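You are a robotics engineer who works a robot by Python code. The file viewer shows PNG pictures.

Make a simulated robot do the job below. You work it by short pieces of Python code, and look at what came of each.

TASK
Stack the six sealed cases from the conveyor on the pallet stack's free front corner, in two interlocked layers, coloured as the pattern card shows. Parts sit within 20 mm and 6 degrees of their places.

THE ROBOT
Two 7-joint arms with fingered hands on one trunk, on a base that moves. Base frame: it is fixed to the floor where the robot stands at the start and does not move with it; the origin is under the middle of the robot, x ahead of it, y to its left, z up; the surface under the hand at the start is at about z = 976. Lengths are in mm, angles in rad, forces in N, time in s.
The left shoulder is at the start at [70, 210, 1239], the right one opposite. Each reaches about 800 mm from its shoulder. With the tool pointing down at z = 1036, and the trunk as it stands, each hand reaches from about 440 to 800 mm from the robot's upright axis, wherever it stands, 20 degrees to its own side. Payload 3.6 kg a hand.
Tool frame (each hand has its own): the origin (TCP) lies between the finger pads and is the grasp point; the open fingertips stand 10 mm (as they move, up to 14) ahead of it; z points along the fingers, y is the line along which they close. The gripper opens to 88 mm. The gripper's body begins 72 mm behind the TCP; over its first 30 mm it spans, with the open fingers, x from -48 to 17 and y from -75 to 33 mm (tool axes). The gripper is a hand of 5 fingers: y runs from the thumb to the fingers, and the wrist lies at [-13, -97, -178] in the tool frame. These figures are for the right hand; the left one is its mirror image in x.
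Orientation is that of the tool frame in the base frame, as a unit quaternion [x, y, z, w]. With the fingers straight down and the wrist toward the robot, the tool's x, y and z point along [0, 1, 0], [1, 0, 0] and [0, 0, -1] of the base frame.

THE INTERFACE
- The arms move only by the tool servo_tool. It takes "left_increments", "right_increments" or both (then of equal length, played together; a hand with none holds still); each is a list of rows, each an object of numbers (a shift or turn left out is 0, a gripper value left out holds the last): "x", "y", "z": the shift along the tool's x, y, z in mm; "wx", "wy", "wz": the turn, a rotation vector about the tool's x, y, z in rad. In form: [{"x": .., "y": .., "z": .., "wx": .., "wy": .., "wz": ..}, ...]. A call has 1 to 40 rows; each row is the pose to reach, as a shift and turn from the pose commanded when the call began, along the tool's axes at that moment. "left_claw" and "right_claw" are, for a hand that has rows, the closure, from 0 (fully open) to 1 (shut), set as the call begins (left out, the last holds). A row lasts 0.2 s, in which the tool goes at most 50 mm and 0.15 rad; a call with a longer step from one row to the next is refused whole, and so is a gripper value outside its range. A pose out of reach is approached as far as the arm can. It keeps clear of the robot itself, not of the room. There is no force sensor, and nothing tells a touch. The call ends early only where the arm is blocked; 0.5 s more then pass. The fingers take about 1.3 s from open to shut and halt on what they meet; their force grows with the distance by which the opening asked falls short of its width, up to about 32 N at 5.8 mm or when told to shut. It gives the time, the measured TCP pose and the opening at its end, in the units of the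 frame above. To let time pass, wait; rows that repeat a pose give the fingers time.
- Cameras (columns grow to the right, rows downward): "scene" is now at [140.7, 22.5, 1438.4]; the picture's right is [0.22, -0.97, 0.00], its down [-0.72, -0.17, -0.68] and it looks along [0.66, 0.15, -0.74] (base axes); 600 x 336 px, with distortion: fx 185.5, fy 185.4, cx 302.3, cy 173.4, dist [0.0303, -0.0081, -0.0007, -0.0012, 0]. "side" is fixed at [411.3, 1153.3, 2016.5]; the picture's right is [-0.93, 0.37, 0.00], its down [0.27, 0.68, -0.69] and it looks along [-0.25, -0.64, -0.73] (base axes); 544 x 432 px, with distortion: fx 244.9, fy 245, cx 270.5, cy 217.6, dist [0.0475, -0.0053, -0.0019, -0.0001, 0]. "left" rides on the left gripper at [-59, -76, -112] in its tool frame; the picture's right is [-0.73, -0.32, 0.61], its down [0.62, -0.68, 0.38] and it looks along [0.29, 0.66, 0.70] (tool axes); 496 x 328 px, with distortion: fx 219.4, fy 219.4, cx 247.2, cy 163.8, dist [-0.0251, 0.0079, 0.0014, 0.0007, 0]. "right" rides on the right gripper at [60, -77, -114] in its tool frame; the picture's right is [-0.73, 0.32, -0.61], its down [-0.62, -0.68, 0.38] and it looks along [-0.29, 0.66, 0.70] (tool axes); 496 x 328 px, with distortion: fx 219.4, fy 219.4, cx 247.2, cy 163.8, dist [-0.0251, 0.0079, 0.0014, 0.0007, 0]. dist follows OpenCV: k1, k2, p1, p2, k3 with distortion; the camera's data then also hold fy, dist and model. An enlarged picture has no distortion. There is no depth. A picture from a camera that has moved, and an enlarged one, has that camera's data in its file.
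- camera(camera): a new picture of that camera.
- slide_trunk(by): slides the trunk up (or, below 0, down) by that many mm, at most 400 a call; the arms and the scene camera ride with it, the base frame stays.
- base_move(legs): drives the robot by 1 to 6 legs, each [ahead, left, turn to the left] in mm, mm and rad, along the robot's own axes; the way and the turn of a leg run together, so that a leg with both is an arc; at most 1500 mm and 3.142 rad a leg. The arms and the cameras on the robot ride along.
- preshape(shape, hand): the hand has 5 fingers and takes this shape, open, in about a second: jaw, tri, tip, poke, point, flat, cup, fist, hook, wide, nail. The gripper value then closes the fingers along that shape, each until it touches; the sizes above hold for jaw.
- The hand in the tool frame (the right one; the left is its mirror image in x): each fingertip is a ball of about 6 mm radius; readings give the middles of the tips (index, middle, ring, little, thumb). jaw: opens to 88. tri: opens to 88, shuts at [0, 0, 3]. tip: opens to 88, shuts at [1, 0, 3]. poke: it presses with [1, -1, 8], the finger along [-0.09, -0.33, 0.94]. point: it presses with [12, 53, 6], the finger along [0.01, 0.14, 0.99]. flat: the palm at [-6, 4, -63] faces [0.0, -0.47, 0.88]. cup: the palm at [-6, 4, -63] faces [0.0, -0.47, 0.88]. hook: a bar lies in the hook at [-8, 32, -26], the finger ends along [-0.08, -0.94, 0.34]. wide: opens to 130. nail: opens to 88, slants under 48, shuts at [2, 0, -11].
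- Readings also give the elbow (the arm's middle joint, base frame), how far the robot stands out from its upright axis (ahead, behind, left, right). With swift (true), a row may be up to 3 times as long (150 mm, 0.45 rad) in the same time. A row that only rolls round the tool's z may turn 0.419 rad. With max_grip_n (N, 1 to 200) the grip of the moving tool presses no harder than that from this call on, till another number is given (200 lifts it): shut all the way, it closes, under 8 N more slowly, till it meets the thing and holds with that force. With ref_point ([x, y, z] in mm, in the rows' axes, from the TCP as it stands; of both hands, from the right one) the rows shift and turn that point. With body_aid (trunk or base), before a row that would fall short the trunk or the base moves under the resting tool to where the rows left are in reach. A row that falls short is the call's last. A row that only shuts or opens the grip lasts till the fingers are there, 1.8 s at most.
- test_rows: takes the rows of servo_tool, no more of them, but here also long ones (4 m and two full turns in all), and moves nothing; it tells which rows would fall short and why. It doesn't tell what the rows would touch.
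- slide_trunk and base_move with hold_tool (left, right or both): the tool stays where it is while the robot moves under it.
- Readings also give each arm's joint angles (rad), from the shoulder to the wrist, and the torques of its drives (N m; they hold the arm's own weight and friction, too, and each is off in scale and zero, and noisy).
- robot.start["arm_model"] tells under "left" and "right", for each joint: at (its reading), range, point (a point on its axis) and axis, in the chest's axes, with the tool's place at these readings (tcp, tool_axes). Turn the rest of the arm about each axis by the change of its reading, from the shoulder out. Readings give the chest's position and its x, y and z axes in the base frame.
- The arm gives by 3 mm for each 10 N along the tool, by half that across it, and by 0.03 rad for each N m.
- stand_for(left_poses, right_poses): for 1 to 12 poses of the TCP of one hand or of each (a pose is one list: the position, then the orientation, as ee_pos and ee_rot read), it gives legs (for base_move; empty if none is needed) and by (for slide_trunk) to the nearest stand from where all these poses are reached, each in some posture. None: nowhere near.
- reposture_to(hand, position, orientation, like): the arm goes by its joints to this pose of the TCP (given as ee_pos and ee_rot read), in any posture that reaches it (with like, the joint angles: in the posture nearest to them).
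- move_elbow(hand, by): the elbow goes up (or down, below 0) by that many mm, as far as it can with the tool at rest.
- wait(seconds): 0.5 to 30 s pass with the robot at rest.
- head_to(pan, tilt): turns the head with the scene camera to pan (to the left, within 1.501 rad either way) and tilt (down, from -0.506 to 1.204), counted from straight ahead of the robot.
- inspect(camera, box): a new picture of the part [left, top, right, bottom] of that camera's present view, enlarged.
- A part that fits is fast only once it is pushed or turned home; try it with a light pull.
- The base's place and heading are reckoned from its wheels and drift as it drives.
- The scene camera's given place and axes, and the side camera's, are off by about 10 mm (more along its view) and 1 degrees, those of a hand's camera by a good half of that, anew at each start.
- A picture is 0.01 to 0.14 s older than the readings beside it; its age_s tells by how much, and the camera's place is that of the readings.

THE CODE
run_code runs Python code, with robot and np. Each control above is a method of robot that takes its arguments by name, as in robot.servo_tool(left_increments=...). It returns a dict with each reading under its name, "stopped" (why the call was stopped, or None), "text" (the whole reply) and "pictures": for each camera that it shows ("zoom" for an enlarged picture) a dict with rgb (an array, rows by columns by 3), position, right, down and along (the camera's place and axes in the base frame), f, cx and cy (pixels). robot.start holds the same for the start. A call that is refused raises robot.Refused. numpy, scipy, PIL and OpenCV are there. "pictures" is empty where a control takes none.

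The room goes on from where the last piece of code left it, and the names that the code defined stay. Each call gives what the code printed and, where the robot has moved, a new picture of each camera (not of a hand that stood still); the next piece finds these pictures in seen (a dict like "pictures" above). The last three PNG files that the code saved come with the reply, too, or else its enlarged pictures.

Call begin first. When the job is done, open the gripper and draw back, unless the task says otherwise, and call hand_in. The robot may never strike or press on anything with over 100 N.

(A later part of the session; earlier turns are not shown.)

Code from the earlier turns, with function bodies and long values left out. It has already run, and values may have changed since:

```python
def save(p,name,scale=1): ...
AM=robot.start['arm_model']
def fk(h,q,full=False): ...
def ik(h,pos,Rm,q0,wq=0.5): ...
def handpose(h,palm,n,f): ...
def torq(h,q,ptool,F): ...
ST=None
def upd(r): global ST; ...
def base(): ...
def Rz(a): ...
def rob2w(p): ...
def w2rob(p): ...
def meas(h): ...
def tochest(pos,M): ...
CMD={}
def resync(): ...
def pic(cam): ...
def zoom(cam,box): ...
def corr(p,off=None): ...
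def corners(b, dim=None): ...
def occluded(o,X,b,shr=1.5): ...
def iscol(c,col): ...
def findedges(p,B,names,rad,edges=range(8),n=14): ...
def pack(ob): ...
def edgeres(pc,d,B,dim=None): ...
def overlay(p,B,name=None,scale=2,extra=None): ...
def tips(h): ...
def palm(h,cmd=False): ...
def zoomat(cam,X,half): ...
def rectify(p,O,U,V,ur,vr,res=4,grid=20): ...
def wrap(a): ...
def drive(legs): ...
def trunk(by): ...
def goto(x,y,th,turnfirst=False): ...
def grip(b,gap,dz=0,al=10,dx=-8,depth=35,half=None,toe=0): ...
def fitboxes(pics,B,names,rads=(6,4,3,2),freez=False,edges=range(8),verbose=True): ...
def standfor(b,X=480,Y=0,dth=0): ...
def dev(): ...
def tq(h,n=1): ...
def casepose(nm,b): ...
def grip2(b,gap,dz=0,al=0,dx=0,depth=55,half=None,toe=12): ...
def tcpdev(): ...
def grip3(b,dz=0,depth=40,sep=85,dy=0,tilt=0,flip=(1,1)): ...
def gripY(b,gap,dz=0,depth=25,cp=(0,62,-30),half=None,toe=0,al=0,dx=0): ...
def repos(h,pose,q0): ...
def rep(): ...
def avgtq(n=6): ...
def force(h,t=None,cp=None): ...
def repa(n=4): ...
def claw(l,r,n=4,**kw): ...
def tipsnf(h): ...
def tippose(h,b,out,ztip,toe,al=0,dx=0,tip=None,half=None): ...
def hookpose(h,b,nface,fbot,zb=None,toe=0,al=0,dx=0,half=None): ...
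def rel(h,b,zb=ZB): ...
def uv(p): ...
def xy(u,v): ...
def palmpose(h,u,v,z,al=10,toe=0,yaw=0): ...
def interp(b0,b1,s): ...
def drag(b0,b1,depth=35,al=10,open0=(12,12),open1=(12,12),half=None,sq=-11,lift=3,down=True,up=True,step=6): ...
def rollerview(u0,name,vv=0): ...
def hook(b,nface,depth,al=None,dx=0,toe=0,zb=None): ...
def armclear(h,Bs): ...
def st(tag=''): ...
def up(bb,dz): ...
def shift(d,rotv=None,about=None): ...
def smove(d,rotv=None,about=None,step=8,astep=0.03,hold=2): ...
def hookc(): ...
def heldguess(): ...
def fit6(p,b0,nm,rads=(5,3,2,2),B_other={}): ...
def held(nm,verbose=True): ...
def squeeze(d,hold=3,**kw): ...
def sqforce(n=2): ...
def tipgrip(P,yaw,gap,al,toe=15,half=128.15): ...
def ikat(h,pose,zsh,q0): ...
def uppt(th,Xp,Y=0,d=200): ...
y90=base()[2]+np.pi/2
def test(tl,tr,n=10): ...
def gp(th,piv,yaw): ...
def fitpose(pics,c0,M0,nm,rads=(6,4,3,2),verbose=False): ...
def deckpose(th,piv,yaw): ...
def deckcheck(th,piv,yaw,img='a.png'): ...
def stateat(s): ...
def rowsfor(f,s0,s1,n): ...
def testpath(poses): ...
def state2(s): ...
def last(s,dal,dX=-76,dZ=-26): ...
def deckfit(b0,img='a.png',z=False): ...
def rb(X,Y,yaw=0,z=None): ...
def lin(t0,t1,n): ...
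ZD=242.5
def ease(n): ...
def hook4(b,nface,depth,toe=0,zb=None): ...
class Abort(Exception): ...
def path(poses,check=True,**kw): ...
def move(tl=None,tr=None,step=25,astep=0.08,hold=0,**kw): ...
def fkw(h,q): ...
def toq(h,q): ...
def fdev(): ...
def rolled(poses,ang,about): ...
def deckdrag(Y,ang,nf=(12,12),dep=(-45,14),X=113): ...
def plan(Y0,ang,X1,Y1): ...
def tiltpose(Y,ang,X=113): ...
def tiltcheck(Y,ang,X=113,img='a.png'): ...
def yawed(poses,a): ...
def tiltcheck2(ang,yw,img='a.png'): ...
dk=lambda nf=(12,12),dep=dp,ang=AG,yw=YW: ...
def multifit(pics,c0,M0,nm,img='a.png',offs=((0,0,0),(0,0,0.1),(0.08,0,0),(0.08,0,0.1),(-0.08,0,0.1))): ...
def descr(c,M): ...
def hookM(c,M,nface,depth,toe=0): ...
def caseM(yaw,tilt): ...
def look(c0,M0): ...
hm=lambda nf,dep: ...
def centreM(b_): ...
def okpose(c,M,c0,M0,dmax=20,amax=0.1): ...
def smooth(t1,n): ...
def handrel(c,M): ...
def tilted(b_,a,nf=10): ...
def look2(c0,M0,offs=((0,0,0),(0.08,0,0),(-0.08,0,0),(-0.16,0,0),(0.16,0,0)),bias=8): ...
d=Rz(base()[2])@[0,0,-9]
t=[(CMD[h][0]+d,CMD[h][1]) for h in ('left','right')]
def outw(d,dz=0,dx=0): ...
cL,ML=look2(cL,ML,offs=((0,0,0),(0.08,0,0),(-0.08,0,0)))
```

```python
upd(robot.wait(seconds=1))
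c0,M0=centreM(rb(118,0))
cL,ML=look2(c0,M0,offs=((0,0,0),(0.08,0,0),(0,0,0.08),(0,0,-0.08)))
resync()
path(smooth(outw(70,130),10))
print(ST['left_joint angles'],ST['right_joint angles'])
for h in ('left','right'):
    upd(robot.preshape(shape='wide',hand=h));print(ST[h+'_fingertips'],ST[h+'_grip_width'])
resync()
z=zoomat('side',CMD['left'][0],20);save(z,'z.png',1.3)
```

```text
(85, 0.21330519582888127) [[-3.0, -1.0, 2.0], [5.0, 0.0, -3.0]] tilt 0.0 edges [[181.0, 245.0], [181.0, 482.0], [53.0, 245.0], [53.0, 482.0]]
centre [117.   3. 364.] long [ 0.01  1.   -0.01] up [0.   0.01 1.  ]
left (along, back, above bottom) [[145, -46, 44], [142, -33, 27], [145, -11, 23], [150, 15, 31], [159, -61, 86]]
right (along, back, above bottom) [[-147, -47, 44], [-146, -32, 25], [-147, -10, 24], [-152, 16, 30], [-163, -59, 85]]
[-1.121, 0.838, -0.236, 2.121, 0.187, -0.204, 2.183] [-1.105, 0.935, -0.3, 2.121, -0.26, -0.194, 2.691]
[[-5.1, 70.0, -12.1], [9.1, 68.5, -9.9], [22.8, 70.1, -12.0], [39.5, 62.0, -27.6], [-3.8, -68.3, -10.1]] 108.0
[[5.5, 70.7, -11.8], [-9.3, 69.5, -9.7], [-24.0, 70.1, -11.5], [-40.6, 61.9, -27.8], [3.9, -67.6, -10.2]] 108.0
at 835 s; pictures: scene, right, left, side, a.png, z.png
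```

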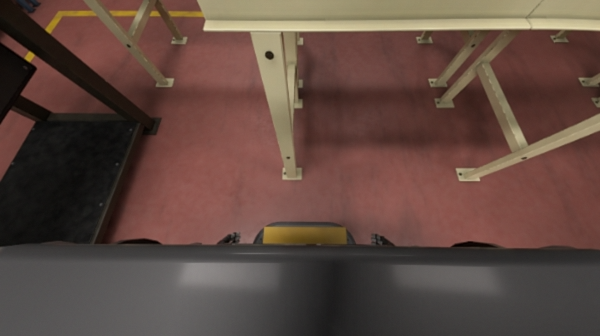

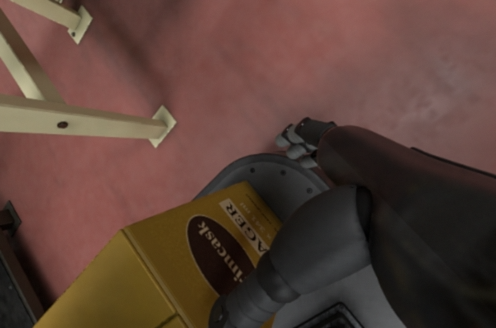

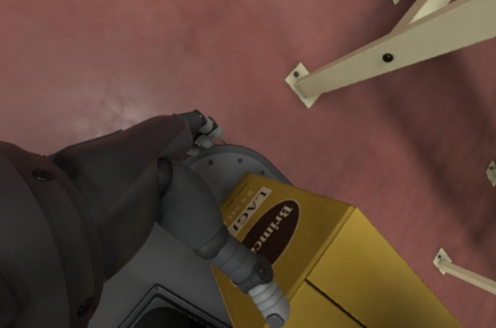

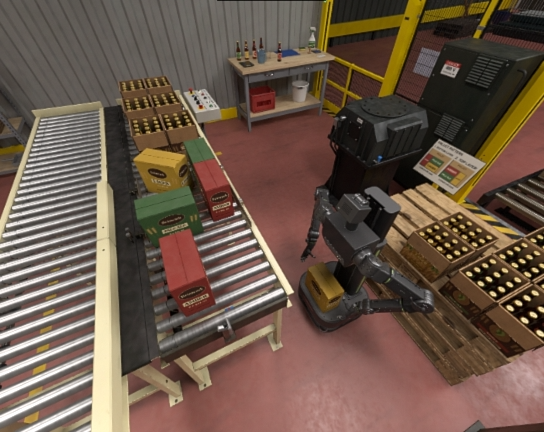

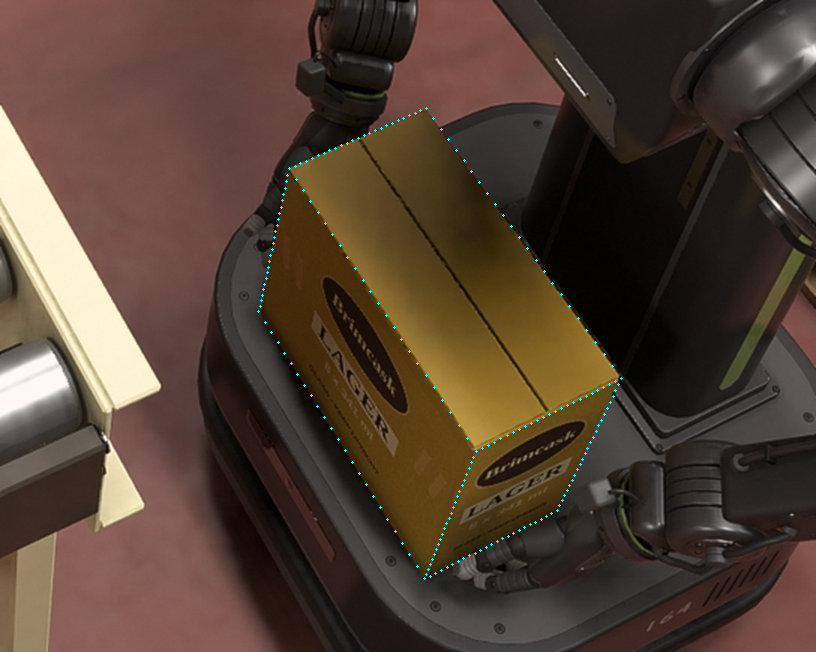

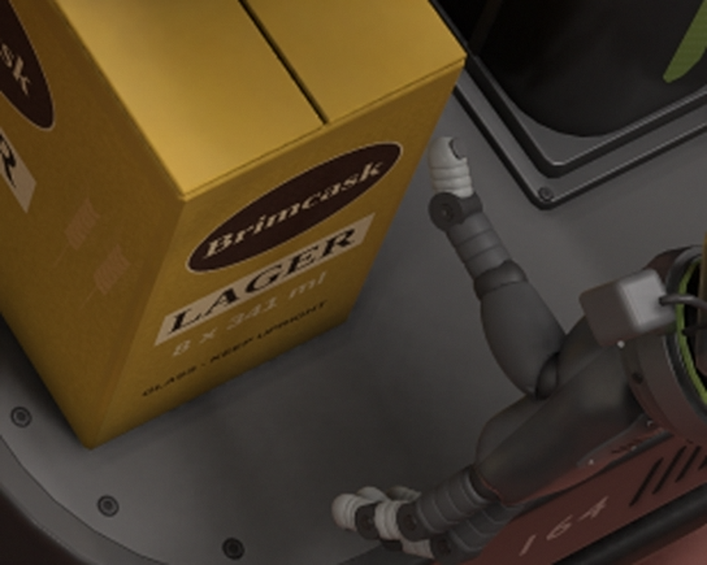

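```python
print(AM['right']['range'],AM['left']['range'])
def wedge(b,ins,depth=45,gam=0,dx=0,half=128.,flip=1,psi=0):
    """hands in shape wide on the two ends; ins = how far the tips' middles reach past the end face; gam = pitch down (deg)"""
    u=Rz(b[2])@[1,0,0];fw=Rz(b[2]-np.pi/2)@[1,0,0];out=[]
    ins,depth,gam,dx,psi=[np.broadcast_to(v,2) for v in (ins,depth,gam,dx,psi)]
    for k,(h,s) in enumerate((('left',1),('right',-1))):
        g=np.radians(gam[k]);zz=-s*u*np.cos(g)+np.array([0,0,-np.sin(g)]);yy=fw*flip;M=np.stack([np.cross(yy,zz),yy,zz],1)
        M=Rz(-s*np.radians(psi[k]))@M
        P=np.array([b[0],b[1],b[3]-depth[k]])+fw*dx[k]+s*u*(half-ins[k])
        out.append((P-M@np.array([-s*3.,1.,-10.5]),M))
    return out
bL=rb(117,0)
for gam in (0,15,30,45):
  for zsh in (700,800,900,1000):
    row=[]
    for k,h in enumerate(('left','right')):
        for q0 in (ST[h+'_joint angles'],[0,0.5,-0.5,1.5,-1.0*(1 if h=='right' else -1),1.0,0]):
            q,e,mg,el,wr=ikat(h,wedge(bL,0,40,gam)[k],zsh,q0)
            if h=='right': row.append((q.round(2).tolist(),e,mg,el.tolist()))
    print(gam,zsh,row)
```

```text
[[-1.15192, 2.96706], [-0.40143, 2.56563], [-2.56563, 2.56563], [0.03491, 2.51327], [-2.86234, 2.86234], [-1.41372, 1.41372], [-3.00197, 3.00197]] [[-1.15192, 2.96706], [-0.40143, 2.56563], [-2.56563, 2.56563], [0.03491, 2.51327], [-2.86234, 2.86234], [-1.41372, 1.41372], [-3.00197, 3.00197]]
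0 700 [([-0.3, 1.41, -1.43, 2.32, 0.78, 0.95, 0.85], np.float64(0.0), np.float64(0.2), [48.0, -510.0, 624.0]), ([-0.3, 1.41, -1.43, 2.32, 0.78, 0.95, 0.85], np.float64(0.0), np.float64(0.2), [48.0, -510.0, 624.0])]
0 800 [([-0.39, 1.14, -1.24, 1.93, 0.63, 0.97, 1.07], np.float64(0.0), np.float64(0.45), [17.0, -479.0, 654.0]), ([-0.37, 1.14, -1.28, 1.93, 0.65, 0.97, 1.06], np.float64(0.0), np.float64(0.44), [21.0, -480.0, 654.0])]
0 900 [([-0.44, 0.82, -1.04, 1.45, 0.34, 1.06, 1.37], np.float64(0.0), np.float64(0.35), [-15.0, -420.0, 688.0]), ([-0.42, 0.83, -1.08, 1.45, 0.37, 1.07, 1.35], np.float64(0.0), np.float64(0.35), [-11.0, -422.0, 688.0])]
0 1000 [([-0.28, 0.41, -0.92, 0.67, 0.06, 1.4, 1.58], np.float64(0.1), np.float64(0.02), [5.0, -314.0, 716.0]), ([-0.28, 0.41, -0.92, 0.67, 0.06, 1.4, 1.58], np.float64(0.1), np.float64(0.02), [5.0, -314.0, 716.0])]
15 700 [([-0.27, 1.52, -1.5, 2.47, 1.03, 0.82, 0.48], np.float64(0.0), np.float64(0.04), [57.0, -517.0, 657.0]), ([-0.27, 1.52, -1.5, 2.47, 1.03, 0.82, 0.48], np.float64(0.0), np.float64(0.04), [57.0, -517.0, 657.0])]
15 800 [([-0.63, 1.22, -1.01, 2.11, 0.78, 0.72, 0.77], np.float64(0.1), np.float64(0.4), [4.0, -492.0, 686.0]), ([-0.3, 1.26, -1.4, 2.11, 0.93, 0.81, 0.66], np.float64(0.0), np.float64(0.4), [37.0, -495.0, 682.0])]
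15 900 [([-0.5, 0.95, -1.03, 1.68, 0.52, 0.79, 1.06], np.float64(0.1), np.float64(0.63), [-15.0, -446.0, 717.0]), ([-0.33, 0.99, -1.28, 1.68, 0.7, 0.85, 0.93], np.float64(0.0), np.float64(0.56), [14.0, -453.0, 715.0])]
15 1000 [([-0.35, 0.64, -1.06, 1.1, 0.31, 1.0, 1.28], np.float64(0.0), np.float64(0.42), [-7.0, -374.0, 749.0]), ([-0.35, 0.64, -1.06, 1.1, 0.31, 1.0, 1.28], np.float64(0.0), np.float64(0.42), [-7.0, -374.0, 749.0])]
30 700 [([-0.36, 1.54, -1.46, 2.51, 1.2, 0.81, 0.17], np.float64(22.4), np.float64(0.0), [57.0, -518.0, 663.0]), ([-0.36, 1.54, -1.45, 2.51, 1.2, 0.81, 0.17], np.float64(22.4), np.float64(0.0), [57.0, -518.0, 663.0])]
30 800 [([-0.34, 1.33, -1.38, 2.28, 1.3, 0.7, 0.15], np.float64(0.1), np.float64(0.23), [39.0, -503.0, 703.0]), ([-0.28, 1.33, -1.44, 2.28, 1.31, 0.72, 0.15], np.float64(0.0), np.float64(0.23), [43.0, -503.0, 702.0])]
30 900 [([-0.65, 1.0, -0.9, 1.88, 0.78, 0.52, 0.63], np.float64(0.1), np.float64(0.51), [-30.0, -457.0, 740.0]), ([-0.29, 1.08, -1.37, 1.88, 1.1, 0.69, 0.42], np.float64(0.0), np.float64(0.63), [26.0, -470.0, 736.0])]
30 1000 [([-0.56, 0.67, -0.77, 1.38, 0.19, 0.63, 1.13], np.float64(0.0), np.float64(0.59), [-50.0, -387.0, 775.0]), ([-0.29, 0.8, -1.26, 1.38, 0.75, 0.74, 0.78], np.float64(0.0), np.float64(0.67), [8.0, -412.0, 773.0])]
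45 700 [([-0.49, 1.5, -1.4, 2.51, 1.33, 0.88, -0.15], np.float64(51.6), np.float64(0.0), [49.0, -516.0, 654.0]), ([-0.49, 1.5, -1.4, 2.51, 1.33, 0.88, -0.15], np.float64(51.6), np.float64(0.0), [49.0, -516.0, 654.0])]
45 800 [([-0.34, 1.35, -1.41, 2.43, -1.39, -0.75, 2.69], np.float64(0.0), np.float64(0.08), [40.0, -505.0, 707.0]), ([-0.29, 1.35, -1.46, 2.43, 1.75, 0.76, -0.45], np.float64(0.0), np.float64(0.08), [43.0, -505.0, 706.0])]
45 900 [([-0.95, 0.86, -0.54, 2.05, 1.16, 0.22, -0.03], np.float64(0.0), np.float64(0.21), [-90.0, -434.0, 755.0]), ([-0.3, 1.12, -1.38, 2.05, 1.6, 0.66, -0.23], np.float64(0.0), np.float64(0.46), [26.0, -476.0, 745.0])]
45 1000 [([-0.63, 0.73, -0.78, 1.6, 0.69, 0.36, 0.49], np.float64(0.0), np.float64(0.52), [-59.0, -401.0, 791.0]), ([-0.29, 0.87, -1.31, 1.6, 1.28, 0.6, 0.14], np.float64(0.0), np.float64(0.81), [12.0, -428.0, 787.0])]
at 835 s; pictures: none, as the robot has not moved
```

```python
tg=wedge(bL,-100,40,10)
QS={}
for k,h in enumerate(('left','right')):
    q0=np.array(ST[h+'_joint angles']);q,e,mg=ik(h,*tochest(*tg[k]),q0,2);QS[h]=q;print(h,q.round(2),round(e,1),round(mg,2))
    for s in np.linspace(0,1,6):
        p,M=fkw(h,q0+(q-q0)*s);T=np.array([w2rob(x) for x in np.array(ST[h+'_fingertips'])@M.T+p]);print('  ',np.abs(T[:,1]).min().round(0),T[:,2].min().round(0))
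```

```text
left [-0.46  0.94 -0.99  1.31  0.35  1.15  1.39] 0.0 0.27
   166.0 393.0
   159.0 380.0
   161.0 372.0
   174.0 373.0
   198.0 383.0
   229.0 402.0
right [-0.49  0.94 -0.93  1.31  0.31  1.14  1.42] 0.0 0.27
   167.0 393.0
   160.0 377.0
   164.0 369.0
   178.0 370.0
   199.0 380.0
   228.0 400.0
at 835 s; pictures: none, as the robot has not moved
```

```python
for k,h in enumerate(('left','right')):
    repos(h,tg[k],QS[h])
print(ST['left_joint angles'],ST['right_joint angles'],ST['chest position'])
t=wedge(bL,-15,40,10);path(smooth(t,8))
T0=avgtq(3)
def tipsb(c,M):
    for h in ('left','right'): print(h,'(along, back, above bottom)',(((tips(h)-c)@M)+[0,0,118.5]).round(1).tolist(),ST[h+'_grip_width'])
cL,ML=look2(cL,ML,offs=((0,0,0),))
print(ST['left_fingertips'],ST['right_fingertips'])
```

```text
left [-0.46  0.94 -0.99  1.31  0.35  1.15  1.39] 0.0 0.27
right [-0.46  0.94 -0.98  1.3   0.34  1.15  1.4 ] 0.0 0.26
[-0.473, 0.937, -0.974, 1.311, 0.339, 1.145, 1.391] [-0.473, 0.944, -0.969, 1.297, 0.332, 1.157, 1.407] [-363.7, 484.9, 927.0]
(81, 0.1469566510631393) [[2.0, -1.0, -2.0], [0.0, -1.0, 2.0]] tilt 0.0 edges [[181.0, 246.0], [181.0, 483.0], [53.0, 246.0], [53.0, 483.0]]
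centre [117.   3. 364.] long [ 0.01  1.   -0.01] up [0.   0.01 1.  ]
left (along, back, above bottom) [[141, -67, 198], [143, -68, 183], [148, -69, 172], [170, -62, 159], [142, 74, 194]]
right (along, back, above bottom) [[-147, -71, 194], [-149, -71, 180], [-154, -70, 166], [-176, -66, 154], [-150, 72, 189]]
[[-5.1, 70.0, -12.1], [10.0, 71.6, -10.9], [22.2, 72.3, -14.2], [39.0, 66.0, -33.6], [-0.1, -70.8, -13.1]] [[5.5, 70.7, -11.8], [-9.1, 71.0, -11.2], [-23.3, 70.0, -14.5], [-38.7, 66.2, -33.3], [0.2, -71.6, -13.4]]
at 843 s; pictures: scene, right, left, side, a.png
```

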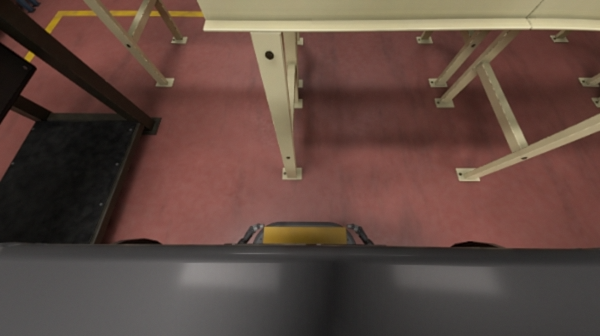

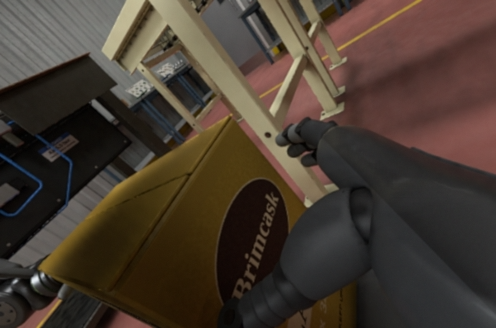

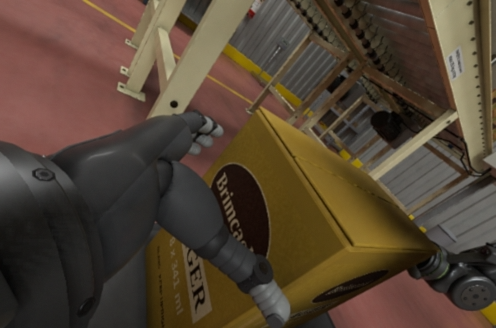

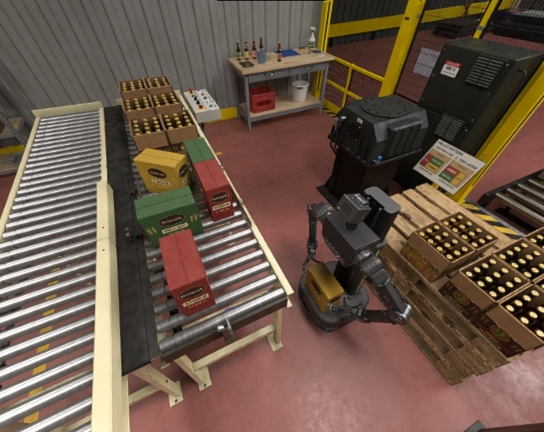

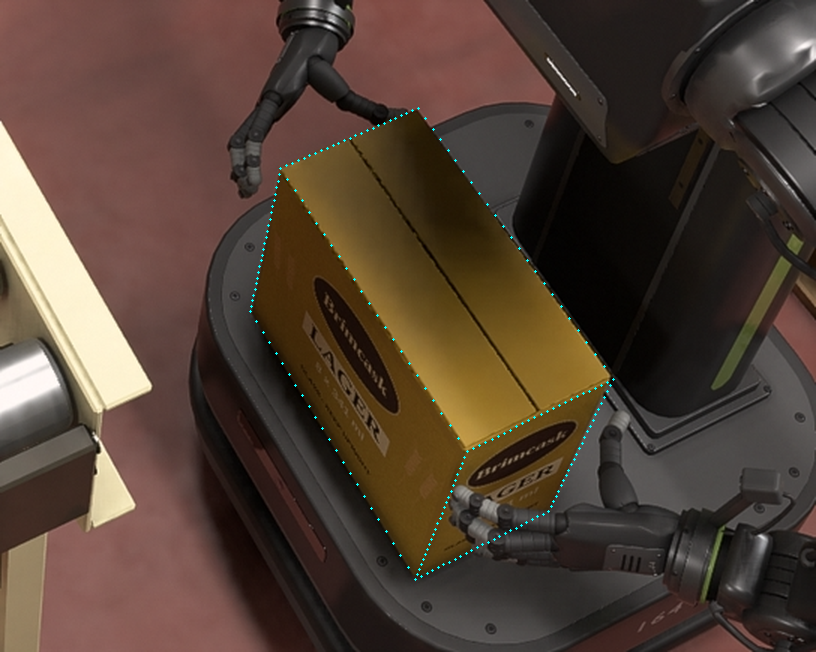

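```python
bL=np.r_[cL[:2],np.arctan2(ML[1,0],ML[0,0]),ZD+237];print(np.degrees(bL[2]-y90))
bL=rb(117,2);DX=(2.5,0.5)
for ins in (-5,0,4,8,12,16,20):
    move(*wedge(bL,ins,40,10,dx=DX),step=3,hold=2)
    f=fdev();print(ins,f,np.array(ST['left_fingertips'])[[0,1,2,4],1].tolist(),np.array(ST['right_fingertips'])[[0,1,2,4],1].tolist())
    if abs(f[0][1])>14 and abs(f[1][1])>14: break
print(sqforce())
cL,ML=look2(cL,ML,offs=((0,0,0),))
```

```text
-0.5291937194167191
-5 [[4.0, -0.0, -0.0], [-3.0, -0.0, 1.0]] [70.0, 71.6, 72.3, -70.8] [70.7, 71.0, 70.0, -71.6]
0 [[1.0, 1.0, 3.0], [-0.0, 1.0, -3.0]] [70.0, 71.6, 72.3, -70.7] [70.7, 71.0, 70.0, -71.6]
4 [[6.0, -8.0, -1.0], [-1.0, 7.0, 0.0]] [70.0, 71.6, 72.3, -71.1] [70.7, 71.0, 70.0, -70.4]
8 [[5.0, -11.0, -3.0], [1.0, 12.0, 0.0]] [69.4, 71.6, 72.3, -70.9] [70.7, 71.0, 70.0, -71.2]
12 [[6.0, -19.0, 2.0], [-3.0, 21.0, 4.0]] [71.4, 71.6, 72.3, -70.9] [70.7, 71.0, 70.0, -71.6]
(np.float64(19.50434480340605), np.float64(-3.0482876042516), np.float64(-0.08494120386025945))
(82, 0.1760739992817067) [[6.0, -19.0, 2.0], [-2.0, 20.0, 5.0]] tilt 0.1 edges [[181.0, 245.0], [181.0, 482.0], [53.0, 246.0], [53.0, 483.0]]
centre [117.   3. 364.] long [ 0.01  1.   -0.01] up [0.   0.01 1.  ]
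left (along, back, above bottom) [[121, -68, 197], [122, -70, 182], [128, -71, 170], [150, -65, 157], [127, 74, 193]]
right (along, back, above bottom) [[-124, -72, 193], [-125, -73, 179], [-131, -72, 166], [-152, -69, 154], [-131, 69, 189]]
at 850 s; pictures: scene, right, left, side, a.png
```

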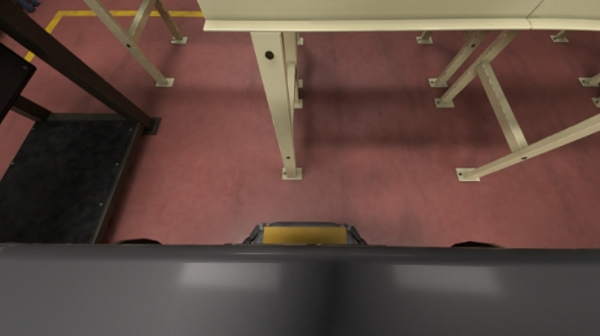

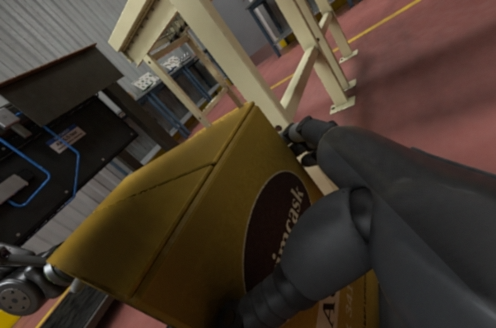

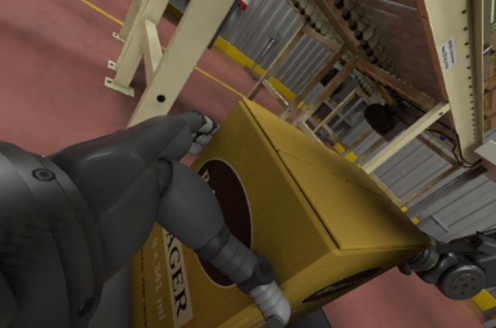

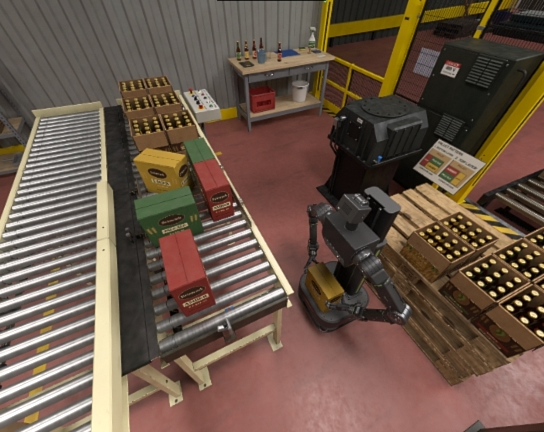

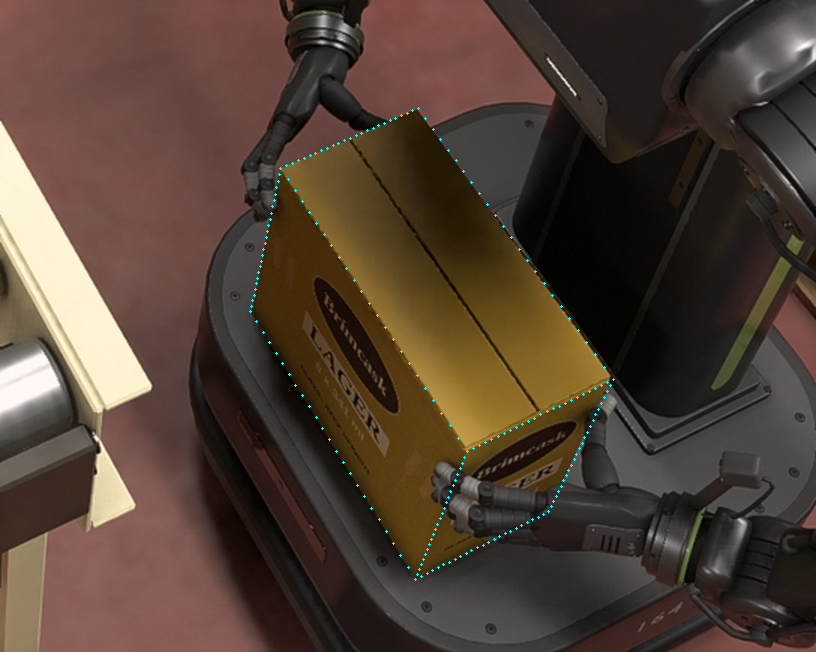

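```python
def st(): 
    return fdev(),np.array(ST['left_fingertips'])[[0,1,2,4],1].tolist(),np.array(ST['right_fingertips'])[[0,1,2,4],1].tolist()
for ins in (15,18):
    move(*wedge(bL,ins,40,10,dx=DX),step=3,hold=2);print(ins,*st())
print(sqforce())
for dzz in (5,10,15,20,25):
    move(*wedge(bL+[0,0,0,dzz],ins,40,10,dx=DX),step=2.5,hold=2);print(dzz,*st())
print(sqforce())
cL,ML=look2(cL+[0,0,8],ML,offs=((0,0,0),))
```

```text
15 [[7.0, -24.0, -2.0], [3.0, 26.0, 4.0]] [70.7, 71.6, 72.3, -72.1] [71.4, 71.0, 70.0, -73.1]
18 [[7.0, -31.0, 2.0], [1.0, 33.0, 4.0]] [71.0, 71.6, 72.3, -72.1] [71.4, 71.0, 70.0, -73.1]
(np.float64(31.898358630167564), np.float64(-4.132907120617373), np.float64(-0.3598790652920982))
5 [[6.0, -31.0, 4.0], [0.0, 33.0, 8.0]] [70.7, 71.6, 72.3, -71.0] [71.4, 71.0, 70.0, -69.8]
10 [[6.0, -30.0, 12.0], [-4.0, 34.0, 11.0]] [70.5, 71.6, 72.3, -71.0] [71.4, 71.0, 70.0, -71.2]
15 [[7.0, -29.0, 8.0], [0.0, 30.0, 14.0]] [70.9, 71.6, 72.3, -72.3] [70.8, 71.0, 70.0, -72.1]
20 [[6.0, -33.0, 12.0], [-1.0, 34.0, 14.0]] [71.3, 71.6, 72.3, -71.2] [70.5, 71.0, 70.0, -72.1]
25 [[5.0, -28.0, 14.0], [2.0, 32.0, 17.0]] [71.3, 71.6, 72.3, -71.2] [70.5, 71.0, 70.0, -70.8]
(np.float64(30.23755541414528), np.float64(19.675332708125595), np.float64(23.616608054174225))
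(79, 0.1216291554981265) [[5.0, -29.0, 14.0], [2.0, 32.0, 17.0]] tilt 1.5 edges [[178.0, 245.0], [184.0, 482.0], [50.0, 248.0], [56.0, 485.0]]
centre [117.   3. 365.] long [ 0.01  1.   -0.01] up [0.03 0.01 1.  ]
left (along, back, above bottom) [[119, -66, 218], [120, -68, 203], [125, -69, 192], [148, -64, 179], [125, 75, 208]]
right (along, back, above bottom) [[-122, -69, 215], [-123, -70, 200], [-129, -69, 187], [-150, -67, 175], [-131, 73, 204]]
at 862 s; pictures: scene, right, left, side, a.png
```

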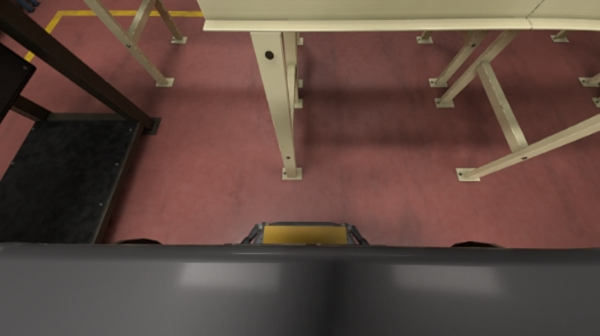

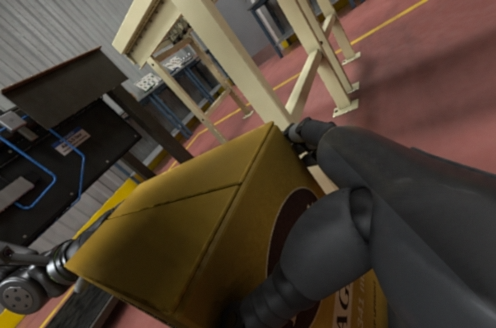

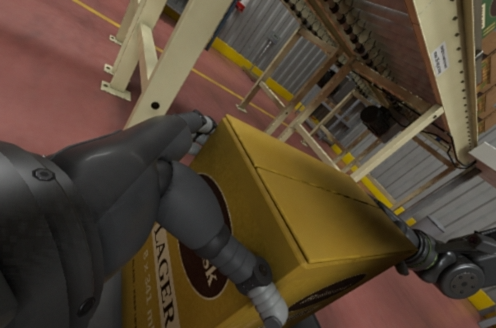

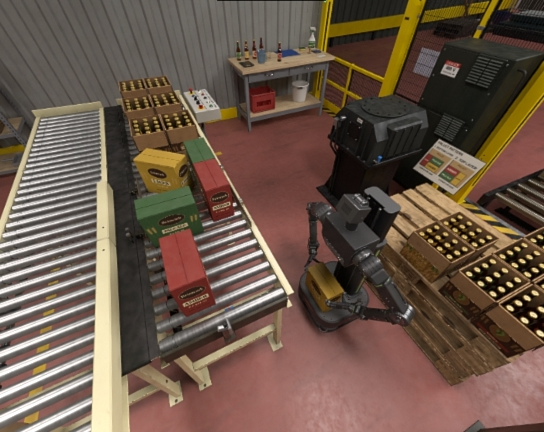

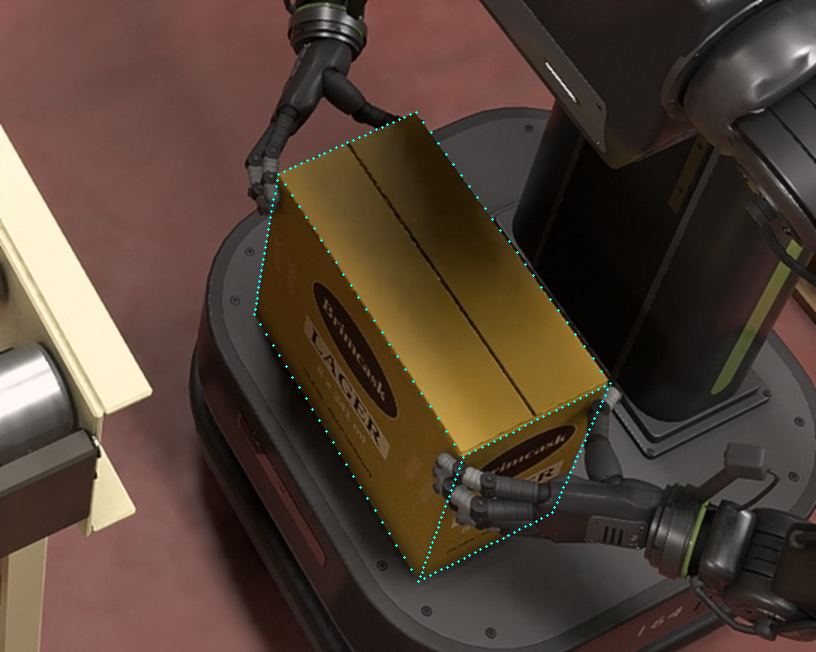

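```python
move(*wedge(bL+[0,0,0,17],18,40,10,dx=DX),step=2.5,hold=1)
move(*wedge(bL+[0,0,0,17],-2,40,10,dx=DX),step=4,hold=1)
DX=(2.5,0.5)
move(*wedge(bL,-4,60,5,dx=DX,psi=0),step=10,hold=1)
T0=avgtq(2)
for ins in (4,9,14):
    move(*wedge(bL,ins,60,5,dx=DX),step=3,hold=2);print(ins,*st())
tipsb(cL*[1,1,0]+[0,0,364],Rz(bL[2]))
for g in (10,20,32):
    claw(0.15,0.15,n=5,max_grip_n=g);print(g,*st());tipsb(cL*[1,1,0]+[0,0,364],Rz(bL[2]))
print(sqforce())
z=zoomat('side',CMD['left'][0],14);save(z,'z.png',1.3)
z=zoomat('side',CMD['right'][0],14);save(z,'z2.png',1.3)
```

```text
4 [[5.0, -12.0, 1.0], [0.0, 8.0, 3.0]] [71.0, 71.6, 72.3, -71.5] [70.5, 71.0, 70.0, -71.0]
9 [[4.0, -21.0, 3.0], [-1.0, 18.0, 3.0]] [71.0, 71.6, 72.3, -71.6] [70.5, 71.0, 70.0, -72.1]
14 [[7.0, -25.0, -0.0], [1.0, 27.0, 2.0]] [71.0, 71.6, 72.3, -71.9] [70.5, 71.0, 70.0, -72.1]
left (along, back, above bottom) [[120.8, -70.6, 176.3], [120.7, -71.2, 160.8], [125.0, -72.0, 148.9], [146.2, -66.7, 134.0], [130.0, 72.0, 173.5]] 129.7
right (along, back, above bottom) [[-123.0, -70.3, 175.0], [-123.2, -70.8, 161.4], [-127.8, -70.1, 147.5], [-148.1, -67.2, 133.9], [-131.5, 72.1, 170.1]] 129.5
10 [[6.0, -26.0, -1.0], [2.0, 24.0, 5.0]] [65.7, 64.6, 66.2, -70.6] [66.2, 64.5, 65.0, -71.0]
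left (along, back, above bottom) [[117.7, -65.4, 176.1], [116.7, -64.1, 161.0], [122.1, -65.8, 148.3], [136.7, -57.3, 136.7], [129.4, 70.6, 172.6]] 124.7
right (along, back, above bottom) [[-119.6, -65.3, 173.2], [-117.4, -63.4, 160.0], [-122.5, -64.0, 145.9], [-138.7, -56.6, 134.7], [-129.7, 71.6, 169.2]] 125.6
20 [[7.0, -25.0, -1.0], [4.0, 25.0, 5.0]] [65.7, 64.6, 66.2, -70.6] [66.4, 64.5, 65.4, -71.0]
left (along, back, above bottom) [[117.6, -65.4, 176.0], [116.6, -64.1, 161.0], [122.0, -65.8, 148.3], [136.6, -57.2, 136.7], [129.0, 70.6, 172.6]] 125.4
right (along, back, above bottom) [[-120.0, -65.0, 173.1], [-117.4, -63.0, 160.1], [-123.7, -64.1, 145.8], [-138.5, -56.4, 134.3], [-130.2, 72.1, 168.8]] 124.4
32 [[8.0, -27.0, -1.0], [6.0, 28.0, 0.0]] [67.1, 64.8, 65.3, -70.6] [66.6, 64.5, 66.5, -71.0]
left (along, back, above bottom) [[118.5, -66.2, 175.4], [117.3, -63.7, 161.7], [123.5, -64.4, 147.5], [137.1, -56.7, 136.6], [129.4, 71.2, 171.9]] 124.1
right (along, back, above bottom) [[-120.5, -64.5, 174.7], [-118.6, -62.2, 161.8], [-126.3, -64.5, 147.6], [-139.8, -55.6, 136.0], [-131.2, 72.8, 170.7]] 123.7
(np.float64(24.319786323184175), np.float64(-5.460931241626344), np.float64(-1.6899532194145506))
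at 878 s; pictures: scene, right, left, side, z.png, z2.png
```

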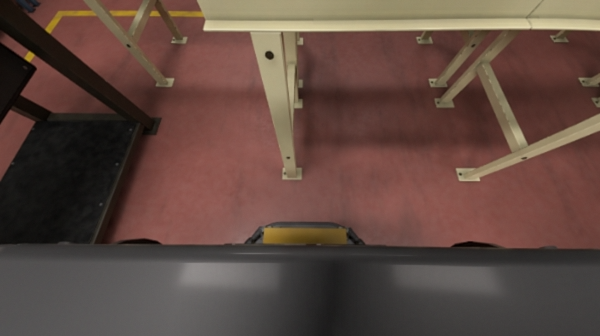

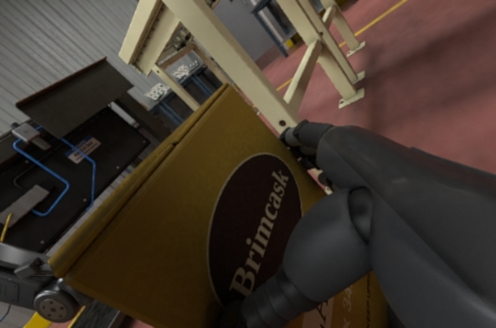

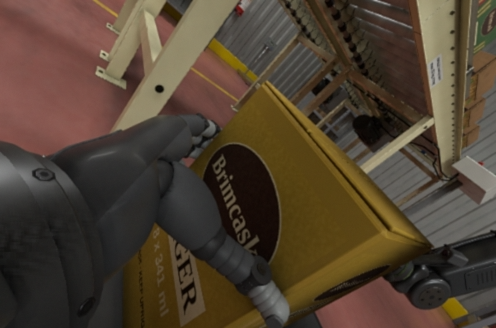

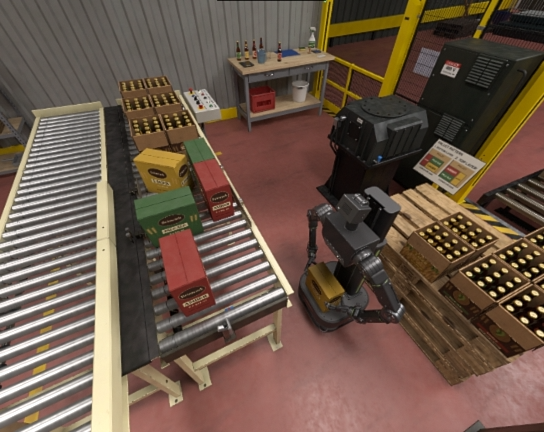

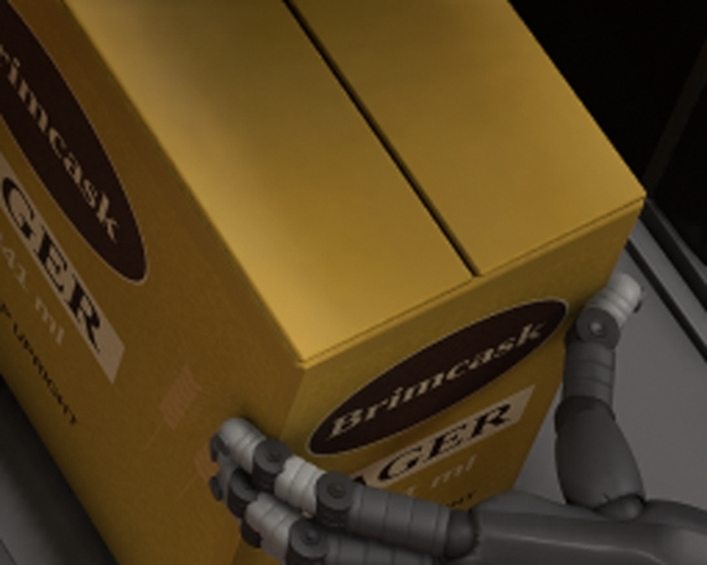

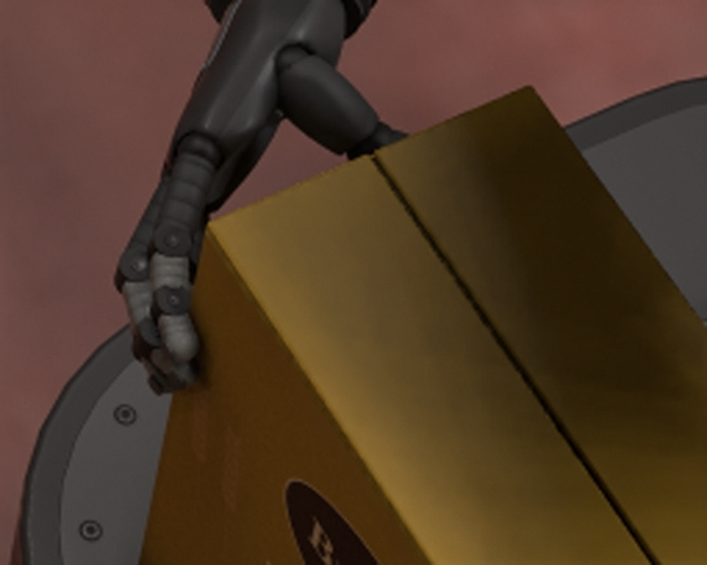

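```python
move(*wedge(bL,17,60,5,dx=DX),step=3,hold=2);print(*st())
print(sqforce())
for dzz in (5,10,15,20,25):
    move(*wedge(bL+[0,0,0,dzz],17,60,5,dx=DX),step=2.5,hold=2);print(dzz,*st())
print(sqforce())
cL,ML=look2(cL+[0,0,8],ML,offs=((0,0,0),))
```

```text
[[6.0, -36.0, 0.0], [5.0, 36.0, 5.0]] [67.0, 64.7, 65.6, -70.7] [67.9, 66.4, 66.7, -70.9]
(np.float64(29.77624324161251), np.float64(-6.712676308751765), np.float64(-1.5220765646461685))
5 [[9.0, -30.0, 4.0], [4.0, 32.0, 8.0]] [65.3, 65.1, 65.5, -70.7] [68.8, 65.4, 66.7, -70.7]
10 [[9.0, -32.0, 11.0], [6.0, 35.0, 9.0]] [66.7, 66.4, 65.5, -69.9] [68.8, 66.0, 66.7, -70.3]
15 [[8.0, -31.0, 8.0], [7.0, 33.0, 13.0]] [66.7, 66.3, 65.8, -70.7] [68.1, 67.1, 68.0, -70.1]
20 [[7.0, -28.0, 11.0], [5.0, 31.0, 15.0]] [69.3, 67.5, 68.4, -68.3] [68.8, 67.1, 68.0, -69.4]
25 [[10.0, -30.0, 9.0], [1.0, 31.0, 13.0]] [69.3, 67.5, 68.4, -68.3] [69.8, 67.1, 68.3, -67.7]
(np.float64(26.818139468033696), np.float64(12.119074056297052), np.float64(20.96539436040876))
(82, 0.15988537222184357) [[10.0, -29.0, 8.0], [1.0, 31.0, 14.0]] tilt 0.6 edges [[178.0, 245.0], [181.0, 482.0], [50.0, 247.0], [53.0, 484.0]]
centre [116.   3. 364.] long [ 0.01  1.   -0.01] up [0.01 0.01 1.  ]
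left (along, back, above bottom) [[119, -67, 195], [117, -65, 183], [122, -67, 170], [136, -56, 160], [130, 70, 176]]
right (along, back, above bottom) [[-122, -71, 193], [-118, -68, 178], [-124, -69, 166], [-138, -59, 155], [-134, 66, 171]]
at 888 s; pictures: scene, right, left, side, a.png
```

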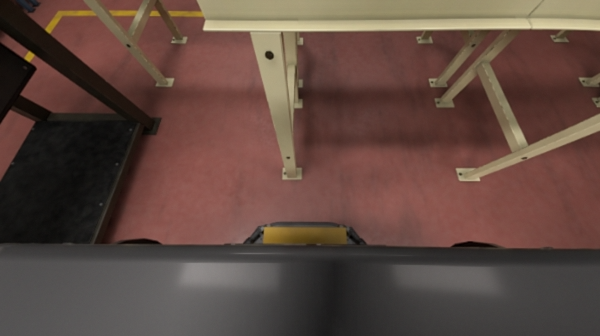

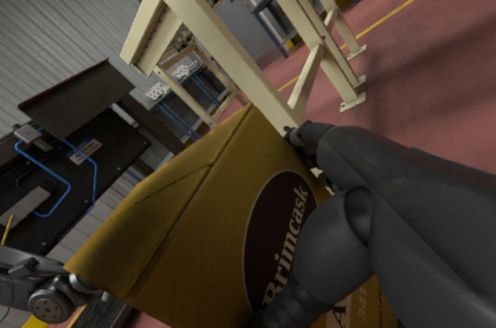

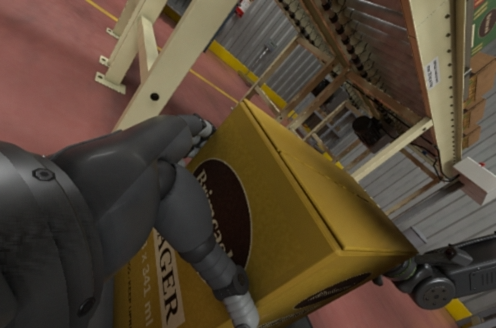

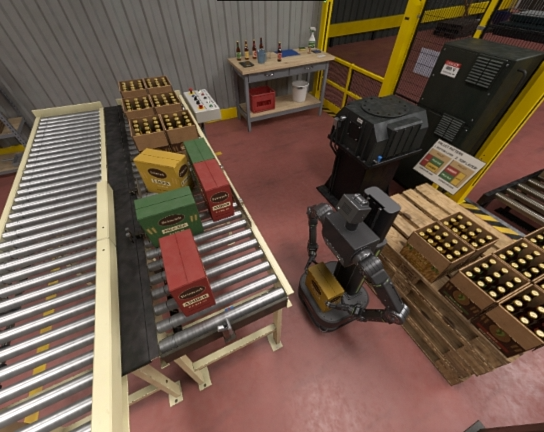

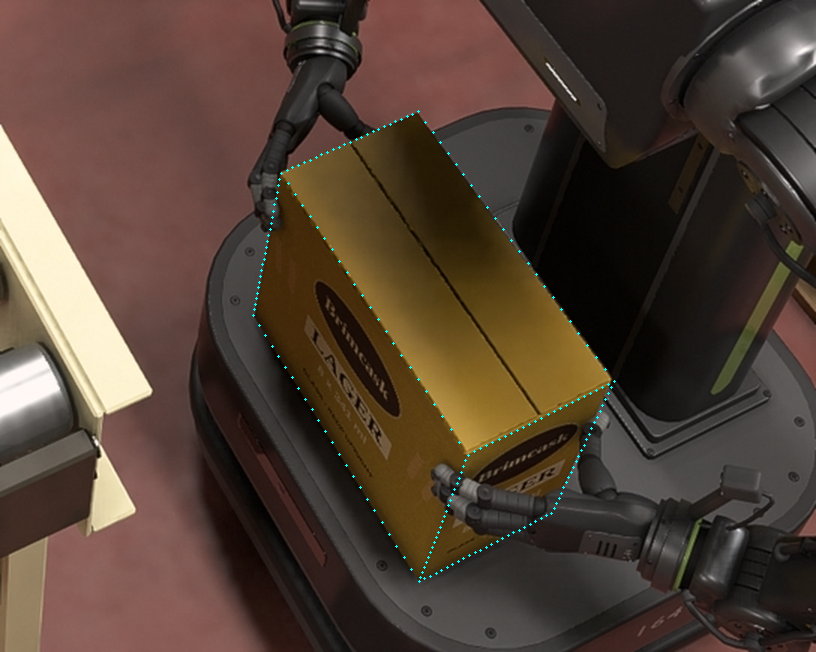

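```python
move(*wedge(bL+[0,0,0,17],17,60,5,dx=DX),step=2.5,hold=1)
move(*wedge(bL+[0,0,0,17],2,60,5,dx=DX),step=4,hold=1)
claw(0,0,n=4,max_grip_n=200)
move(*wedge(bL+[0,0,0,17],-6,60,5,dx=DX),step=4,hold=1)
move(*wedge(bL,-6,60,5,dx=DX),step=10,hold=1)
T0=avgtq(2);F0=np.array(fdev());print(F0.tolist(),ST['left_fingertips'],ST['right_fingertips'])
move(*wedge(bL,3,60,5,dx=DX),step=3,hold=2);print(*st())
for ins,d in ((5,-3),(8,-6),(12,-8),(16,-9),(20,-9),(23,-9)):
    DX2=(2.5+d,0.5+d);move(*wedge(bL,ins,60,5,dx=DX2),step=3,hold=2);print(ins,d,*st())
    if abs(fdev()[0][1])+abs(fdev()[1][1])>70: break
print(sqforce())
cL,ML=look2(cL,ML,offs=((0,0,0),))
z=zoomat('side',CMD['left'][0],14);save(z,'z.png',1.3)
```

```text
[[4.0, -0.0, -2.0], [2.0, 1.0, 2.0]] [[-5.0, 71.5, -12.8], [9.0, 71.0, -11.0], [22.6, 70.9, -14.4], [38.5, 64.7, -32.6], [-0.3, -70.3, -12.9]] [[4.8, 70.7, -11.9], [-9.9, 71.0, -10.7], [-23.6, 72.2, -13.8], [-37.3, 64.8, -30.5], [0.3, -71.5, -13.2]]
[[3.0, -5.0, -1.0], [2.0, 11.0, -2.0]] [71.5, 71.0, 70.9, -71.4] [70.7, 71.0, 72.2, -70.8]
5 -3 [[-0.0, -10.0, -0.0], [2.0, 10.0, -1.0]] [71.5, 71.0, 70.9, -70.6] [70.8, 71.0, 72.2, -70.9]
8 -6 [[3.0, -8.0, -0.0], [-7.0, 17.0, 0.0]] [71.5, 71.0, 70.9, -71.6] [71.7, 72.4, 72.2, -70.9]
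12 -8 [[2.0, -17.0, -0.0], [-8.0, 24.0, 1.0]] [71.5, 71.0, 70.9, -71.6] [72.2, 72.0, 71.8, -70.1]
16 -9 [[-2.0, -23.0, -2.0], [-10.0, 34.0, 1.0]] [71.5, 71.0, 70.9, -71.6] [72.2, 70.6, 71.3, -70.1]
20 -9 [[1.0, -33.0, -0.0], [-10.0, 44.0, 3.0]] [71.5, 71.0, 70.9, -73.0] [72.2, 70.3, 72.3, -71.8]
(np.float64(36.57150362038826), np.float64(-6.56817061828184), np.float64(-3.331501329759336))
(83, 0.18345641091776502) [[1.0, -34.0, 0.0], [-10.0, 44.0, 3.0]] tilt 0.0 edges [[177.0, 245.0], [177.0, 482.0], [49.0, 245.0], [49.0, 482.0]]
centre [113.   2. 363.] long [-0.01  1.   -0.01] up [0.   0.01 1.  ]
left (along, back, above bottom) [[118, -70, 178], [118, -69, 164], [123, -69, 151], [143, -64, 137], [128, 74, 174]]
right (along, back, above bottom) [[-125, -68, 174], [-125, -67, 161], [-129, -68, 146], [-147, -62, 134], [-129, 75, 169]]
at 906 s; pictures: scene, right, left, side, a.png, z.png
```

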